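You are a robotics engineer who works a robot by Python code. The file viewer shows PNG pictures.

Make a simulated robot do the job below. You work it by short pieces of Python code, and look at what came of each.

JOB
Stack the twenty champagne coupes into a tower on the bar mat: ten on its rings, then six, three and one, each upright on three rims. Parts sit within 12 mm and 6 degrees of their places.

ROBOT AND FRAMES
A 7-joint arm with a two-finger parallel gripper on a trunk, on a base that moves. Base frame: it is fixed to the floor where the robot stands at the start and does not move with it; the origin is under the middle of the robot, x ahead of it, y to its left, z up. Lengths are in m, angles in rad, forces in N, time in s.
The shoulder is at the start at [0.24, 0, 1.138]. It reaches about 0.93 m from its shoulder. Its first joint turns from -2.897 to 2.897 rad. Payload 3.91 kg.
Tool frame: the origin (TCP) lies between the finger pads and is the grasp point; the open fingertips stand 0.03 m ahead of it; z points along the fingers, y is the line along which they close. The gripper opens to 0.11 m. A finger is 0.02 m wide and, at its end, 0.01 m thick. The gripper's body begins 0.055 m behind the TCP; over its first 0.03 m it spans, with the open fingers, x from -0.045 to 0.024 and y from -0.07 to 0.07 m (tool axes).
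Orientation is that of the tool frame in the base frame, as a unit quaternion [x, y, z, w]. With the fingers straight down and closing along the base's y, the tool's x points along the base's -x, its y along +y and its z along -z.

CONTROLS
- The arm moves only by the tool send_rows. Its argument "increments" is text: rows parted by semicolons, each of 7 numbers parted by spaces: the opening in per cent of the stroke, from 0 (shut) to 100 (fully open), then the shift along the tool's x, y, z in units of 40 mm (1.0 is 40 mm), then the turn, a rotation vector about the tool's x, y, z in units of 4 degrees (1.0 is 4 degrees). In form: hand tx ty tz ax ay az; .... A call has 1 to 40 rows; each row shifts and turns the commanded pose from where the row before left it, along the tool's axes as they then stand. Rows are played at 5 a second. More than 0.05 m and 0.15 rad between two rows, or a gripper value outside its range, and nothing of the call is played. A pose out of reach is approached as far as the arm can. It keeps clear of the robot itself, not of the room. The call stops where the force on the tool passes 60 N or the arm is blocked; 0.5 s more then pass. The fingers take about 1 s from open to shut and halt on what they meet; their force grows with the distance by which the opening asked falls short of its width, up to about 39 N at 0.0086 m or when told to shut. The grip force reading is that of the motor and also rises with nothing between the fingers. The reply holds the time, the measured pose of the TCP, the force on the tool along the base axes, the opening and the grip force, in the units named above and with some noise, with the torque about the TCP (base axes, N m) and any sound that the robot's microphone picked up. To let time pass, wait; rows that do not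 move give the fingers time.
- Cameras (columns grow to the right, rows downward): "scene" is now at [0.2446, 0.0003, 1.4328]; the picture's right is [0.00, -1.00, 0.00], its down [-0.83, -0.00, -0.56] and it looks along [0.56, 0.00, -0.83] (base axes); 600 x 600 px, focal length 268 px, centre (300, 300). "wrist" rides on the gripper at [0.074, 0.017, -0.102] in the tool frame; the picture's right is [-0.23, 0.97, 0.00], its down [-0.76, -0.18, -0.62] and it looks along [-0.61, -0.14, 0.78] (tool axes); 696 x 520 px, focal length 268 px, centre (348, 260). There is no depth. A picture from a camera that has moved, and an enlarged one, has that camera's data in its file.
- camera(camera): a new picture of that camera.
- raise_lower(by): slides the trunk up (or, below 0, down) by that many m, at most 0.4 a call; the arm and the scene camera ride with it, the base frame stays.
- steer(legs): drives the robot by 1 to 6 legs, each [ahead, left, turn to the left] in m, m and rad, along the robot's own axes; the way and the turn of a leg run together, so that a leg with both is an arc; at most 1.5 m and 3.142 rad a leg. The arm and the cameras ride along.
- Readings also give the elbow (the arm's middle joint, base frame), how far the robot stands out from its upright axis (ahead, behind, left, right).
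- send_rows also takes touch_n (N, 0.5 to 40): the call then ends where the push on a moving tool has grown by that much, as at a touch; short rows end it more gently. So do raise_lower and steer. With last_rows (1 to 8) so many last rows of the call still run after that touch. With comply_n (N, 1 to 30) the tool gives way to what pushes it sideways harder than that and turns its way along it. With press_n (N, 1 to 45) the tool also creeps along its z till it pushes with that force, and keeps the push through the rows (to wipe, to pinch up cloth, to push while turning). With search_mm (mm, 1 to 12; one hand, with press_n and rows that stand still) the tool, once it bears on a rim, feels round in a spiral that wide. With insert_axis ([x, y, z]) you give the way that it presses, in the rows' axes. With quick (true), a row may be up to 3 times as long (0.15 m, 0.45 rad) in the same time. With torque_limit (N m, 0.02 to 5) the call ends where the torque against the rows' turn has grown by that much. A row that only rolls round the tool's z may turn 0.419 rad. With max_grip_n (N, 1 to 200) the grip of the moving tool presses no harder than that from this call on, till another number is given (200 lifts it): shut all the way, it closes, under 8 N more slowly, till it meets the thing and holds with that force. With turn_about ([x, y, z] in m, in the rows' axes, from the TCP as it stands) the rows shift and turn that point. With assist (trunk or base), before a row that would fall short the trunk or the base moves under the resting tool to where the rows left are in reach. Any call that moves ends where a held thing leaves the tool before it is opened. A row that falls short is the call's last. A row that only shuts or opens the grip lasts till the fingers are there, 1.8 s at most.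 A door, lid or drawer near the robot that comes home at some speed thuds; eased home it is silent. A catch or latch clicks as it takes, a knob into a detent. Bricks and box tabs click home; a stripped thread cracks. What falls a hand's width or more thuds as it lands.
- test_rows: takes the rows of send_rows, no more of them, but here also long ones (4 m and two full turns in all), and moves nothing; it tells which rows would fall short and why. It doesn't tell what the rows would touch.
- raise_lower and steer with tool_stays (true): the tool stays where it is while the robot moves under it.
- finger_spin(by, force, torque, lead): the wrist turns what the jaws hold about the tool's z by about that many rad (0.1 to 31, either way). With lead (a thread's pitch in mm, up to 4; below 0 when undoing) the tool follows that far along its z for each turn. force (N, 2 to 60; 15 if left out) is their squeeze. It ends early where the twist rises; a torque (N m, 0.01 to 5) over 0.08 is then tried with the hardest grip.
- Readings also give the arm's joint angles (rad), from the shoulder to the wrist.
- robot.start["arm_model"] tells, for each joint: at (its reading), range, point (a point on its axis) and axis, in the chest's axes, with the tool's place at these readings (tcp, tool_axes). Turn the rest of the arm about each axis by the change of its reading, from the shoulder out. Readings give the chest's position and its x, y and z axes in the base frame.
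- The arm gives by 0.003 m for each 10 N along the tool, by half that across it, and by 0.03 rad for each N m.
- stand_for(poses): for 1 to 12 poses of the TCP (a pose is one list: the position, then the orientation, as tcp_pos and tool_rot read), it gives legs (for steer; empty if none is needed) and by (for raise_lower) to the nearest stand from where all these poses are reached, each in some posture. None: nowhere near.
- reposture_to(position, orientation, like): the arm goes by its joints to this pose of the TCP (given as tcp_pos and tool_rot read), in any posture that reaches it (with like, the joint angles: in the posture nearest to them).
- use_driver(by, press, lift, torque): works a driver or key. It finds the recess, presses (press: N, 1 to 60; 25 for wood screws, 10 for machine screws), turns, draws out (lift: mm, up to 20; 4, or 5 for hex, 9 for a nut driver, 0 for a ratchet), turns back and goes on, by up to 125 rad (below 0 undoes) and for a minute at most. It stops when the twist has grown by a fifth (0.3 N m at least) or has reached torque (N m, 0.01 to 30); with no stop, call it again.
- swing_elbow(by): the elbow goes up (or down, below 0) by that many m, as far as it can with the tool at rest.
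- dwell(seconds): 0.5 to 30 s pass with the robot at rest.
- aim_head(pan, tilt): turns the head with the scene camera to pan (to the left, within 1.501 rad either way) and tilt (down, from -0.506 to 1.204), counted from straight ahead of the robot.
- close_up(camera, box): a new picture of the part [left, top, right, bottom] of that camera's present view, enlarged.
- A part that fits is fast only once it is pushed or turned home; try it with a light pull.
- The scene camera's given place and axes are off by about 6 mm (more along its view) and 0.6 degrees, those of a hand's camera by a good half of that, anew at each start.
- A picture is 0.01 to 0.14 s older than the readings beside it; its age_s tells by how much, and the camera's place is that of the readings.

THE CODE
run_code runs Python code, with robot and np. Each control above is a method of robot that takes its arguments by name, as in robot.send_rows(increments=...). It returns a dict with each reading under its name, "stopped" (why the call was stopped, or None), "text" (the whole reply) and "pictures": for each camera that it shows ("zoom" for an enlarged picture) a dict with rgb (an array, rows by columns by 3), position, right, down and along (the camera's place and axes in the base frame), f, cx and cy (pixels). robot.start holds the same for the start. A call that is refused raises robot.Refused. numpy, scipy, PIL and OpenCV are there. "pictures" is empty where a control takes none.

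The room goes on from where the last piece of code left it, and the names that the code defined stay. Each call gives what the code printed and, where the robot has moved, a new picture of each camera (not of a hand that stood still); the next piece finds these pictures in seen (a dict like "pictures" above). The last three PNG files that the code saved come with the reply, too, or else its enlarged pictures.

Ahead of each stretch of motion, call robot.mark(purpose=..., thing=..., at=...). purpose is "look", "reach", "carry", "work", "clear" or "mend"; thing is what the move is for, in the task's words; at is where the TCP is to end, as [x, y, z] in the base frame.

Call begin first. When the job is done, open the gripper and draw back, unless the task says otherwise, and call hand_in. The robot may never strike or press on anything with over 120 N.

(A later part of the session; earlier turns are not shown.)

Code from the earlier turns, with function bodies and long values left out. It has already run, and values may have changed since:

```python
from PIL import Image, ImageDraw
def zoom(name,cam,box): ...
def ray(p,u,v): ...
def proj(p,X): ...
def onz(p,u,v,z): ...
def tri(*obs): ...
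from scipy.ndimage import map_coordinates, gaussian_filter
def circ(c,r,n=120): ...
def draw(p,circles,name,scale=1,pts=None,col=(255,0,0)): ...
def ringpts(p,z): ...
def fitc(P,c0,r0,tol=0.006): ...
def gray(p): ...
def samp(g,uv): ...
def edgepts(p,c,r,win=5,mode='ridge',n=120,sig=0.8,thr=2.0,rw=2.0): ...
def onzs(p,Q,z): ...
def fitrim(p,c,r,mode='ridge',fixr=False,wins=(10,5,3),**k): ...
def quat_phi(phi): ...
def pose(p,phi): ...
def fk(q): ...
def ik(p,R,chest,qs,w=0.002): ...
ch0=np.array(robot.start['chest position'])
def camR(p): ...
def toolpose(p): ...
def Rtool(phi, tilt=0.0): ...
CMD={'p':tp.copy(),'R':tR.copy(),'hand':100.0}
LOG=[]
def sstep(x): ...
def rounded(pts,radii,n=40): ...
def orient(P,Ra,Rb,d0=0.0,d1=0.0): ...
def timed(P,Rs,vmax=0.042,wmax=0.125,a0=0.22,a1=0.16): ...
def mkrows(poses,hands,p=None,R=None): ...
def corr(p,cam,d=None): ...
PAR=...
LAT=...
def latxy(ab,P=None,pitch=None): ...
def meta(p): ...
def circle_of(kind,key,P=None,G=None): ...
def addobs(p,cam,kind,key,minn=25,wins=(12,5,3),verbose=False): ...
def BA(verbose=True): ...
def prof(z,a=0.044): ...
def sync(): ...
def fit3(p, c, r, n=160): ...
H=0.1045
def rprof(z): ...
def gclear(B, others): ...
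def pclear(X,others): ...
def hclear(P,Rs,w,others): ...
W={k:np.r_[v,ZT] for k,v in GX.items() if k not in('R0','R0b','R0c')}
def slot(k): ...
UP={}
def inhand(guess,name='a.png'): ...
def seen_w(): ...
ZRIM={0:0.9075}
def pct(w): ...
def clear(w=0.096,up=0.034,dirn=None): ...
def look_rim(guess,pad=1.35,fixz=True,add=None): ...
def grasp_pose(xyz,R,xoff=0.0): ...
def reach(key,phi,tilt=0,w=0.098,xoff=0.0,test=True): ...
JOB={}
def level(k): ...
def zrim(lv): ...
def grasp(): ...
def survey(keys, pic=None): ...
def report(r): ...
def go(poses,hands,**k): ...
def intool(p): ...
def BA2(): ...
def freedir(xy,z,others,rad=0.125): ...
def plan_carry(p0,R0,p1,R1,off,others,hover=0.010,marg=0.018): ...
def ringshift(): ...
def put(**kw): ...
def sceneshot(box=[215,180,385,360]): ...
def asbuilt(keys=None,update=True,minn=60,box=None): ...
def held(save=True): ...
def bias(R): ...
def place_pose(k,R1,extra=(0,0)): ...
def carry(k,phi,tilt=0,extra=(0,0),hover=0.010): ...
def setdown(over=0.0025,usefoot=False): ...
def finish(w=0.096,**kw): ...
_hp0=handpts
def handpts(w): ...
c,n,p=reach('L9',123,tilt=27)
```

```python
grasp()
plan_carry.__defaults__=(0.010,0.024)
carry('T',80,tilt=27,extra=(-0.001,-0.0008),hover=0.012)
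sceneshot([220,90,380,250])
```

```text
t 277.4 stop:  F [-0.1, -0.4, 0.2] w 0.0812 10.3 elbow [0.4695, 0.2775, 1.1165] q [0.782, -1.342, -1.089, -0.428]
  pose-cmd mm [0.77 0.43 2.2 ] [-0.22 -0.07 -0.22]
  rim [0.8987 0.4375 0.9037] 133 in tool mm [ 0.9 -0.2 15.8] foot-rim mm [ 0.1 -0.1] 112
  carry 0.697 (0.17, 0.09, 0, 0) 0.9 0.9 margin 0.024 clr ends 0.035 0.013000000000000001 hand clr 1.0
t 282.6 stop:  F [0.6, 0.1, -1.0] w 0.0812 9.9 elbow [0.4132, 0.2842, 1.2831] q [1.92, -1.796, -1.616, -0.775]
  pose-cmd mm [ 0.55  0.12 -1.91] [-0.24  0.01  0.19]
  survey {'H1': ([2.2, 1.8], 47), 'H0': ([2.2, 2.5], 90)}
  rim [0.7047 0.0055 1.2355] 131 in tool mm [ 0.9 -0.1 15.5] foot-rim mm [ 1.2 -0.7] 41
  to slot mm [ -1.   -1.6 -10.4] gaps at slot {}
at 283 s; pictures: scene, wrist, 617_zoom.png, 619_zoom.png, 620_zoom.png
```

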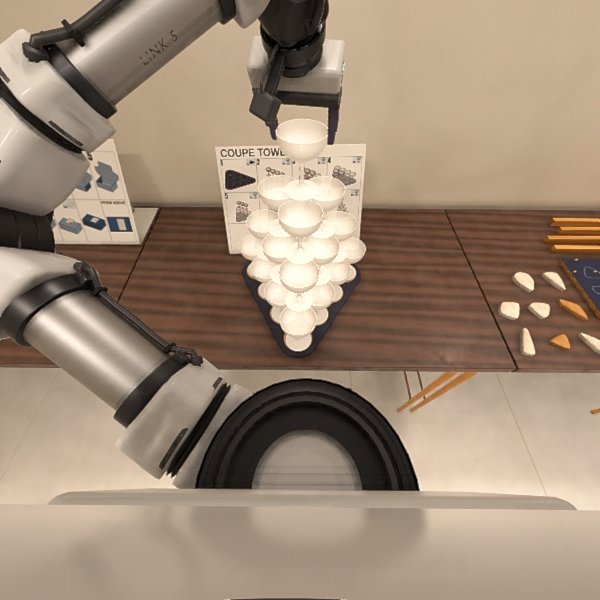

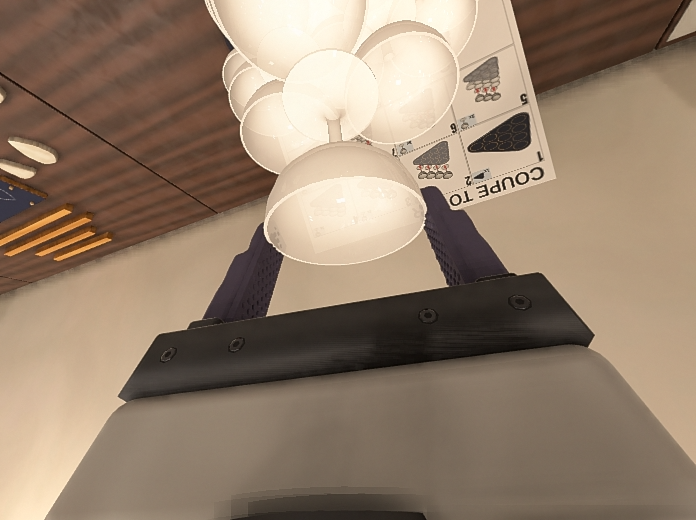

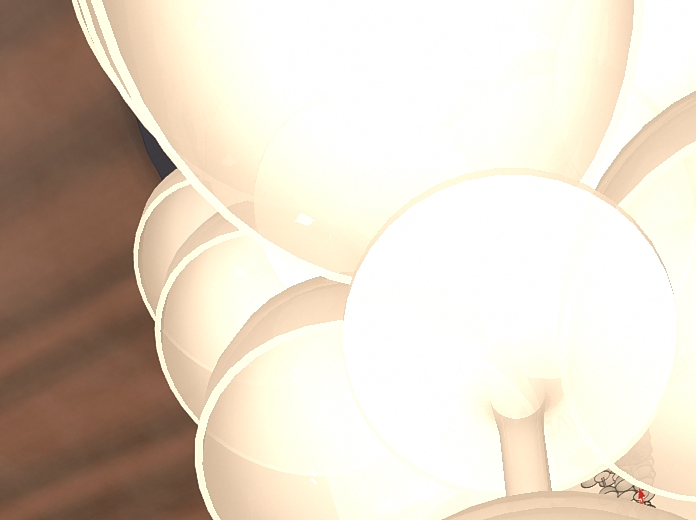

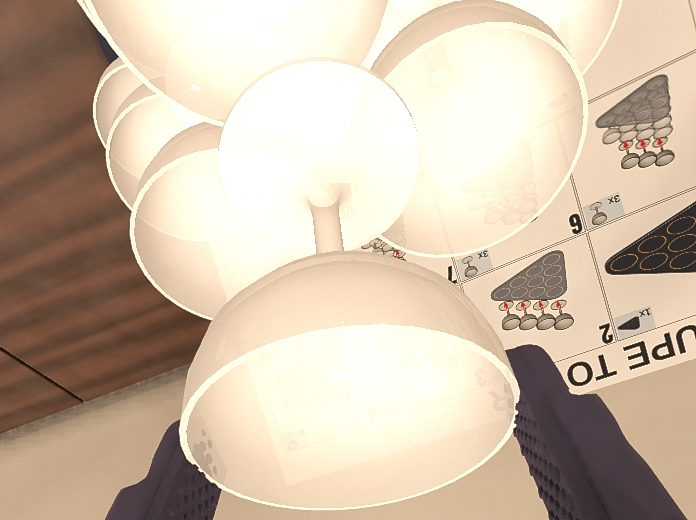

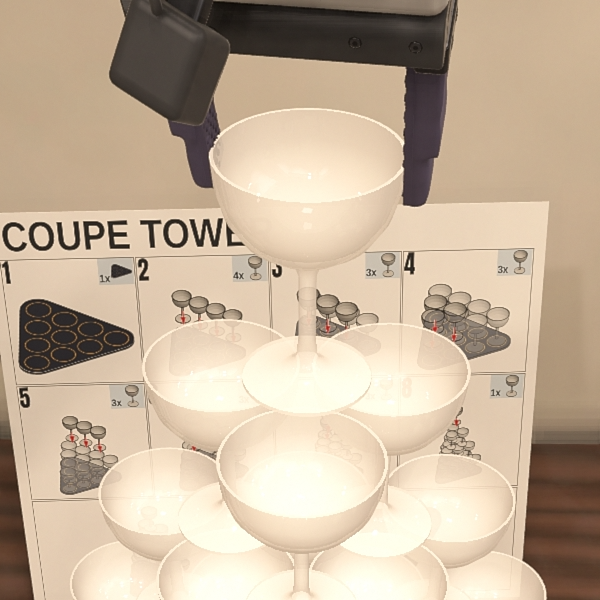

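```python
ok,dz=setdown()
assert abs(dz)<0.0025 and (ok or dz<0.0008),(ok,dz)
W['T']=np.r_[JOB['c'][:2]-JOB['sh'],ZRIM[3]-H]
p0=CMD['p']; end=np.array([0.64,0.28,1.29])
P=rounded([p0,p0+[-0.008,0,0.062],end],[(0.03,0.08)]); Rs=orient(P,CMD['R'],Rtool(92,27),0.05,0)
cl=hclear(P,Rs,0.11,list(W.values())); print(cl[::6].round(3))
ps=[(CMD['p'],CMD['R'])]+timed(P,Rs,a0=0.14,a1=0.2)
t=robot.test_rows(increments=mkrows(ps,100))['text']; print(t)
assert t=='every row is in reach' and cl.min()>0.011
robot.mark(purpose='clear',thing='champagne coupe 20',at=end.tolist())
r=go(ps,100); sync()
pz=asbuilt(minn=35,update=False,box=[175,105,430,360])
pc=corr(pz,'scene')
draw(pc,[(np.r_[latxy(LAT[k] if k in LAT else UP[k][1]),zrim(level(k))],PAR['rr']) for k in W],'final.png',1.6)
Image.fromarray(pz['rgb'].astype(np.uint8)).resize((960,960),Image.LANCZOS).save('final_raw.png')
```

```text
t 284.8 stop: stopped in row 8: the force on the tool changed by as much as was aske F [-0.6, 0.6, 0.4] w 0.0812 10.0 elbow [0.4149, 0.2851, 1.2778] q [1.939, -1.778, -1.607, -0.78]
  pose-cmd mm [ 1.05 -1.61  3.49] [ 0.15 -0.02 -0.04]
  rim [0.7066 0.0044 1.2261] 126 in tool mm [ 0.9 -0.1 15.5] foot-rim mm [ 0.7 -0.8] 25
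  set T rim-slot mm [ 0.  -2.3  1. ] touched True
[0.012 0.011 0.014 0.023 0.031 0.036 0.04  0.042 0.043 0.043 0.043 0.042 0.042 0.045 0.049 0.056 0.064 1.    1.    1.    1.    1.    1.    1.    1.    1.
 1.   ]
every row is in reach
t 288.8 stop:  F [-0.2, -0.4, 0.5] w 0.1098 0.1 elbow [0.2694, 0.3437, 1.2524] q [1.693, -1.798, -1.756, -0.312]
  pose-cmd mm [0.26 0.07 1.01] [ 0.22 -0.13 -0.14]
  as built (mm off slot) {'C0': ([0.3, -0.4], 42), 'C1': ([-0.3, -1.8], 45), 'D0': ([-1.6, -0.8], 57), 'A3': ([0.5, -1.2], 37), 'E2': ([-0.0, -2.2], 51), 'E0': ([-2.0, 0.9], 41), 'H1': ([-1.6, -1.6], 48), 'H0': ([-1.6, 0.6], 56), 'I0': ([-2.3, -1.4], 59), 'T': ([-0.9, -1.7], 82)}
at 289 s; pictures: scene, wrist, final.png, final_raw.png
```

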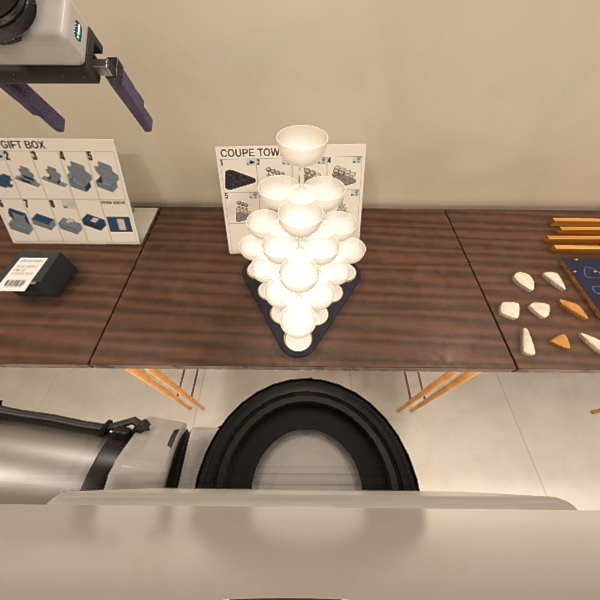

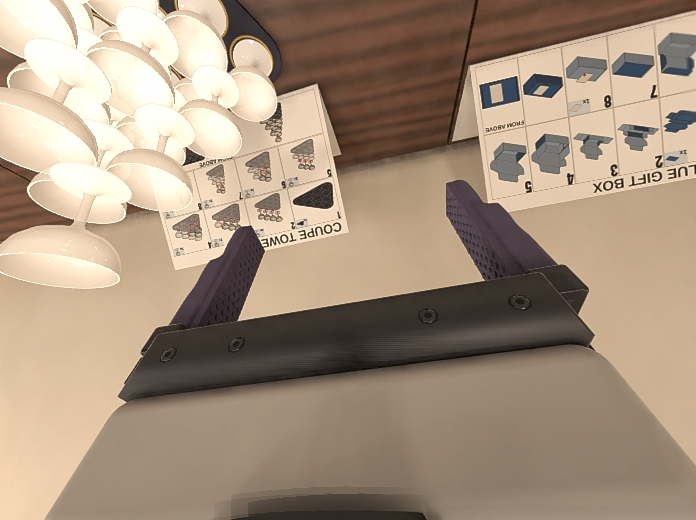

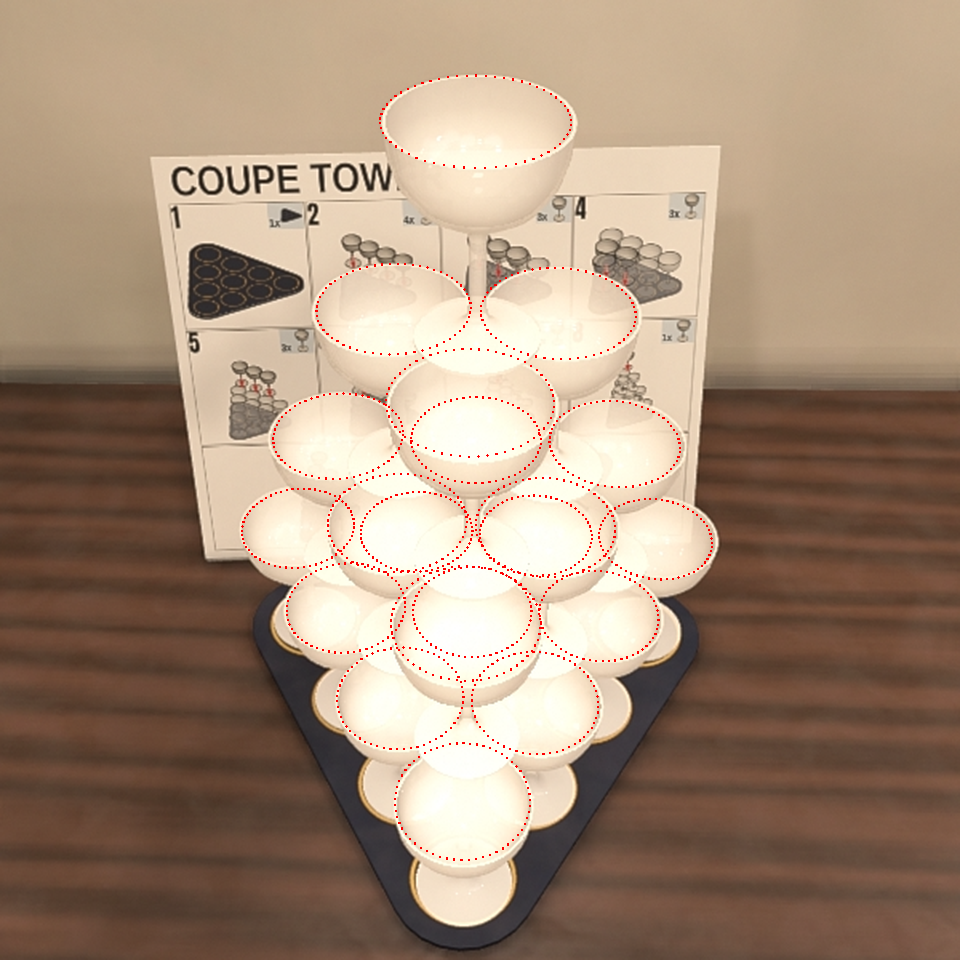

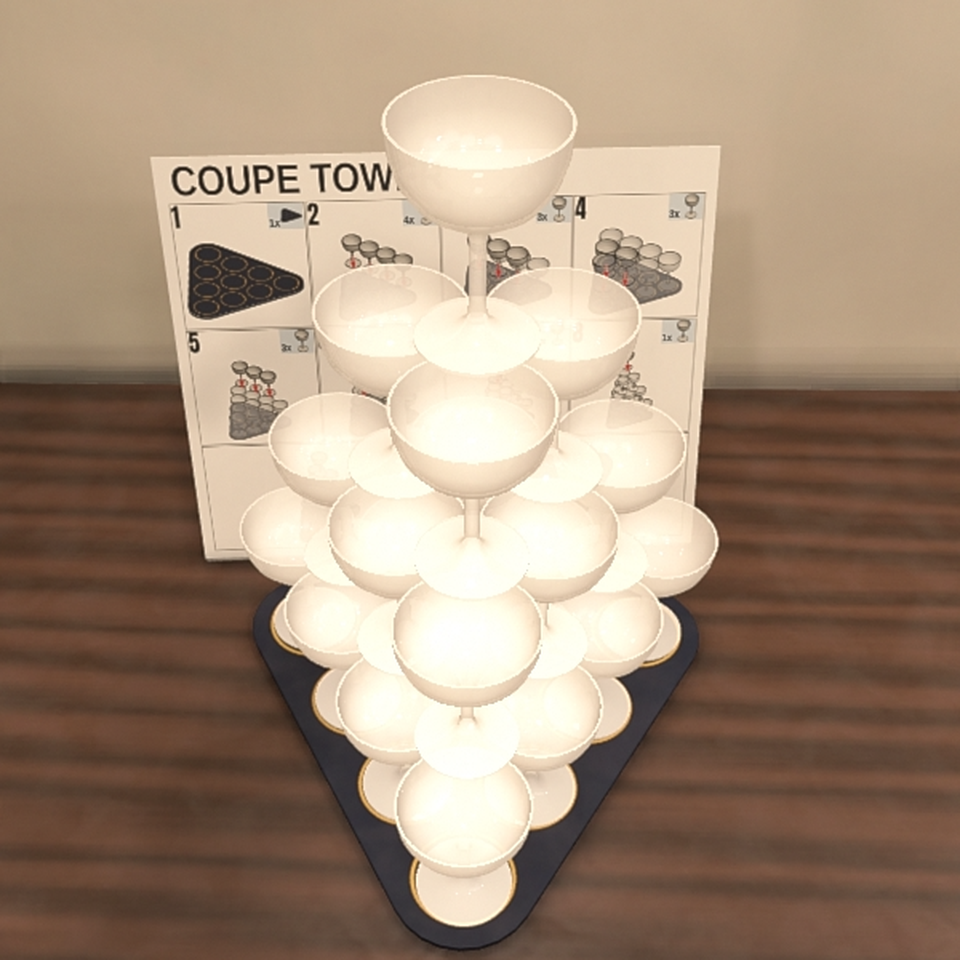

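```python
r=robot.dwell(seconds=2); report(r)
pz2=asbuilt(minn=35,update=False,box=[175,105,430,360])
print('picture change',np.abs(gaussian_filter(gray(pz2),2)-gaussian_filter(gray(pz),2)).max())
print({k:round(float(np.linalg.norm(W[k][:2]-latxy(LAT[k] if k in LAT else UP[k][1])))*1000,1) for k in W},len(W))
zoom('side','wrist',[0,0,300,300])
```

```text
t 290.8 stop:  F [-0.3, 0.1, 0.5] w 0.1098 0.0 elbow [0.2694, 0.3437, 1.2524] q [1.693, -1.796, -1.756, -0.312]
  TEXT: ['mean force: [-0.18, 0.09, -0.05]']
  as built (mm off slot) {'C0': ([0.5, -0.5], 41), 'C1': ([-0.3, -1.9], 43), 'D0': ([-1.5, -0.9], 57), 'E2': ([0.1, -2.2], 49), 'E0': ([-1.9, 0.8], 43), 'H1': ([-1.5, -1.6], 53), 'H0': ([-1.5, 0.5], 56), 'I0': ([-2.3, -1.4], 61), 'T': ([-0.9, -1.7], 83)}
picture change 5.218670885367658
{'A1': 0.8, 'A2': 3.5, 'B1': 0.9, 'B0': 0.7, 'A0': 2.3, 'B2': 2.4, 'C0': 0.9, 'C1': 2.5, 'D0': 3.8, 'A3': 3.7, 'E2': 3.6, 'E1': 0.8, 'F1': 2.1, 'F0': 1.5, 'E0': 2.2, 'G0': 3.9, 'H1': 2.4, 'H0': 1.6, 'I0': 3.7, 'T': 2.3} 20
at 291 s; pictures: scene, wrist, 634_zoom.png, 635_zoom.png
```

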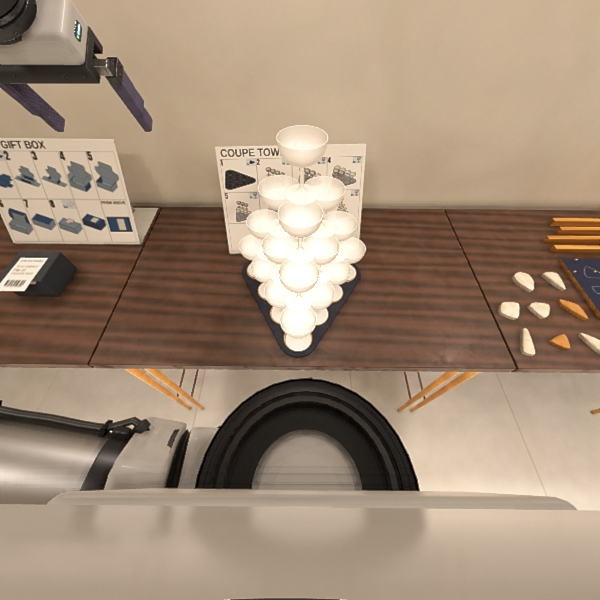

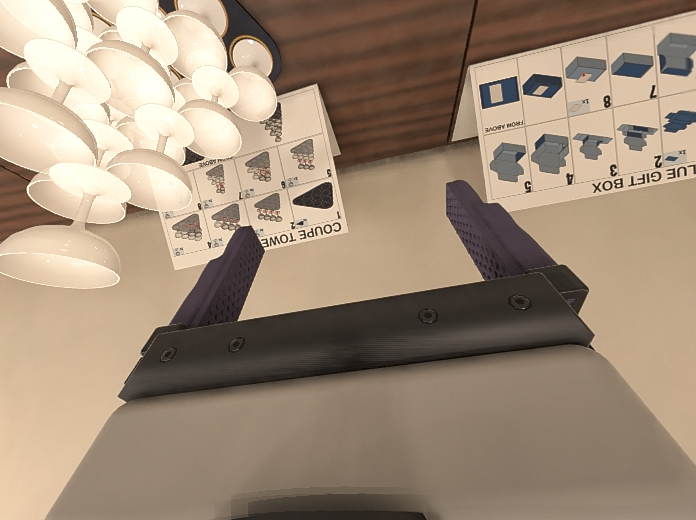

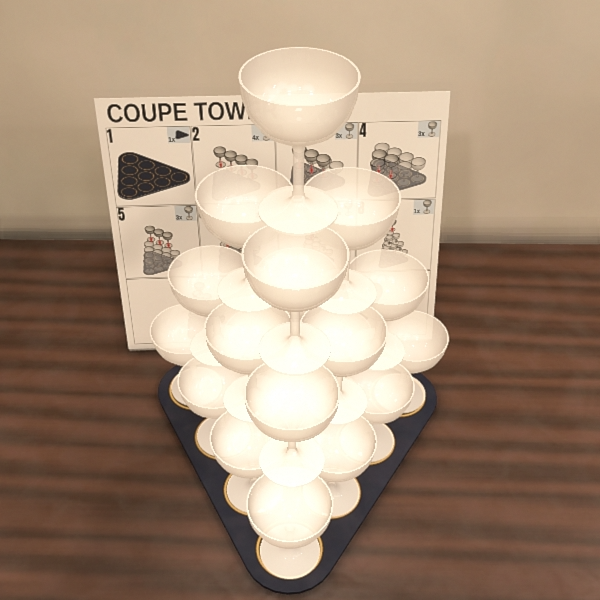

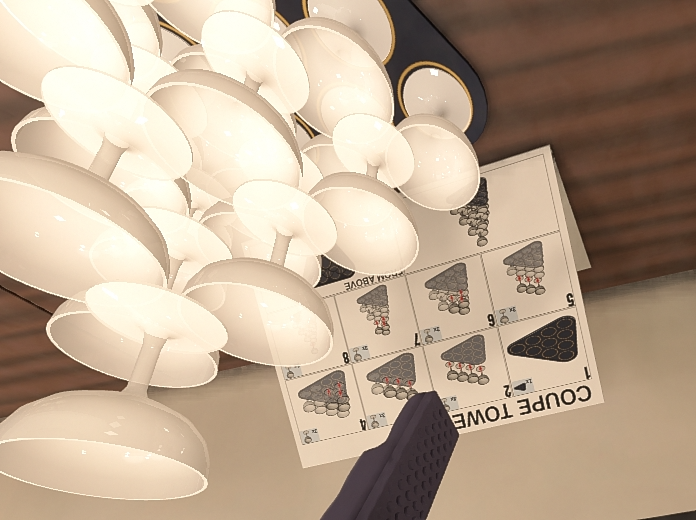

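Request:
hand_in()

```text
Handed in.
```

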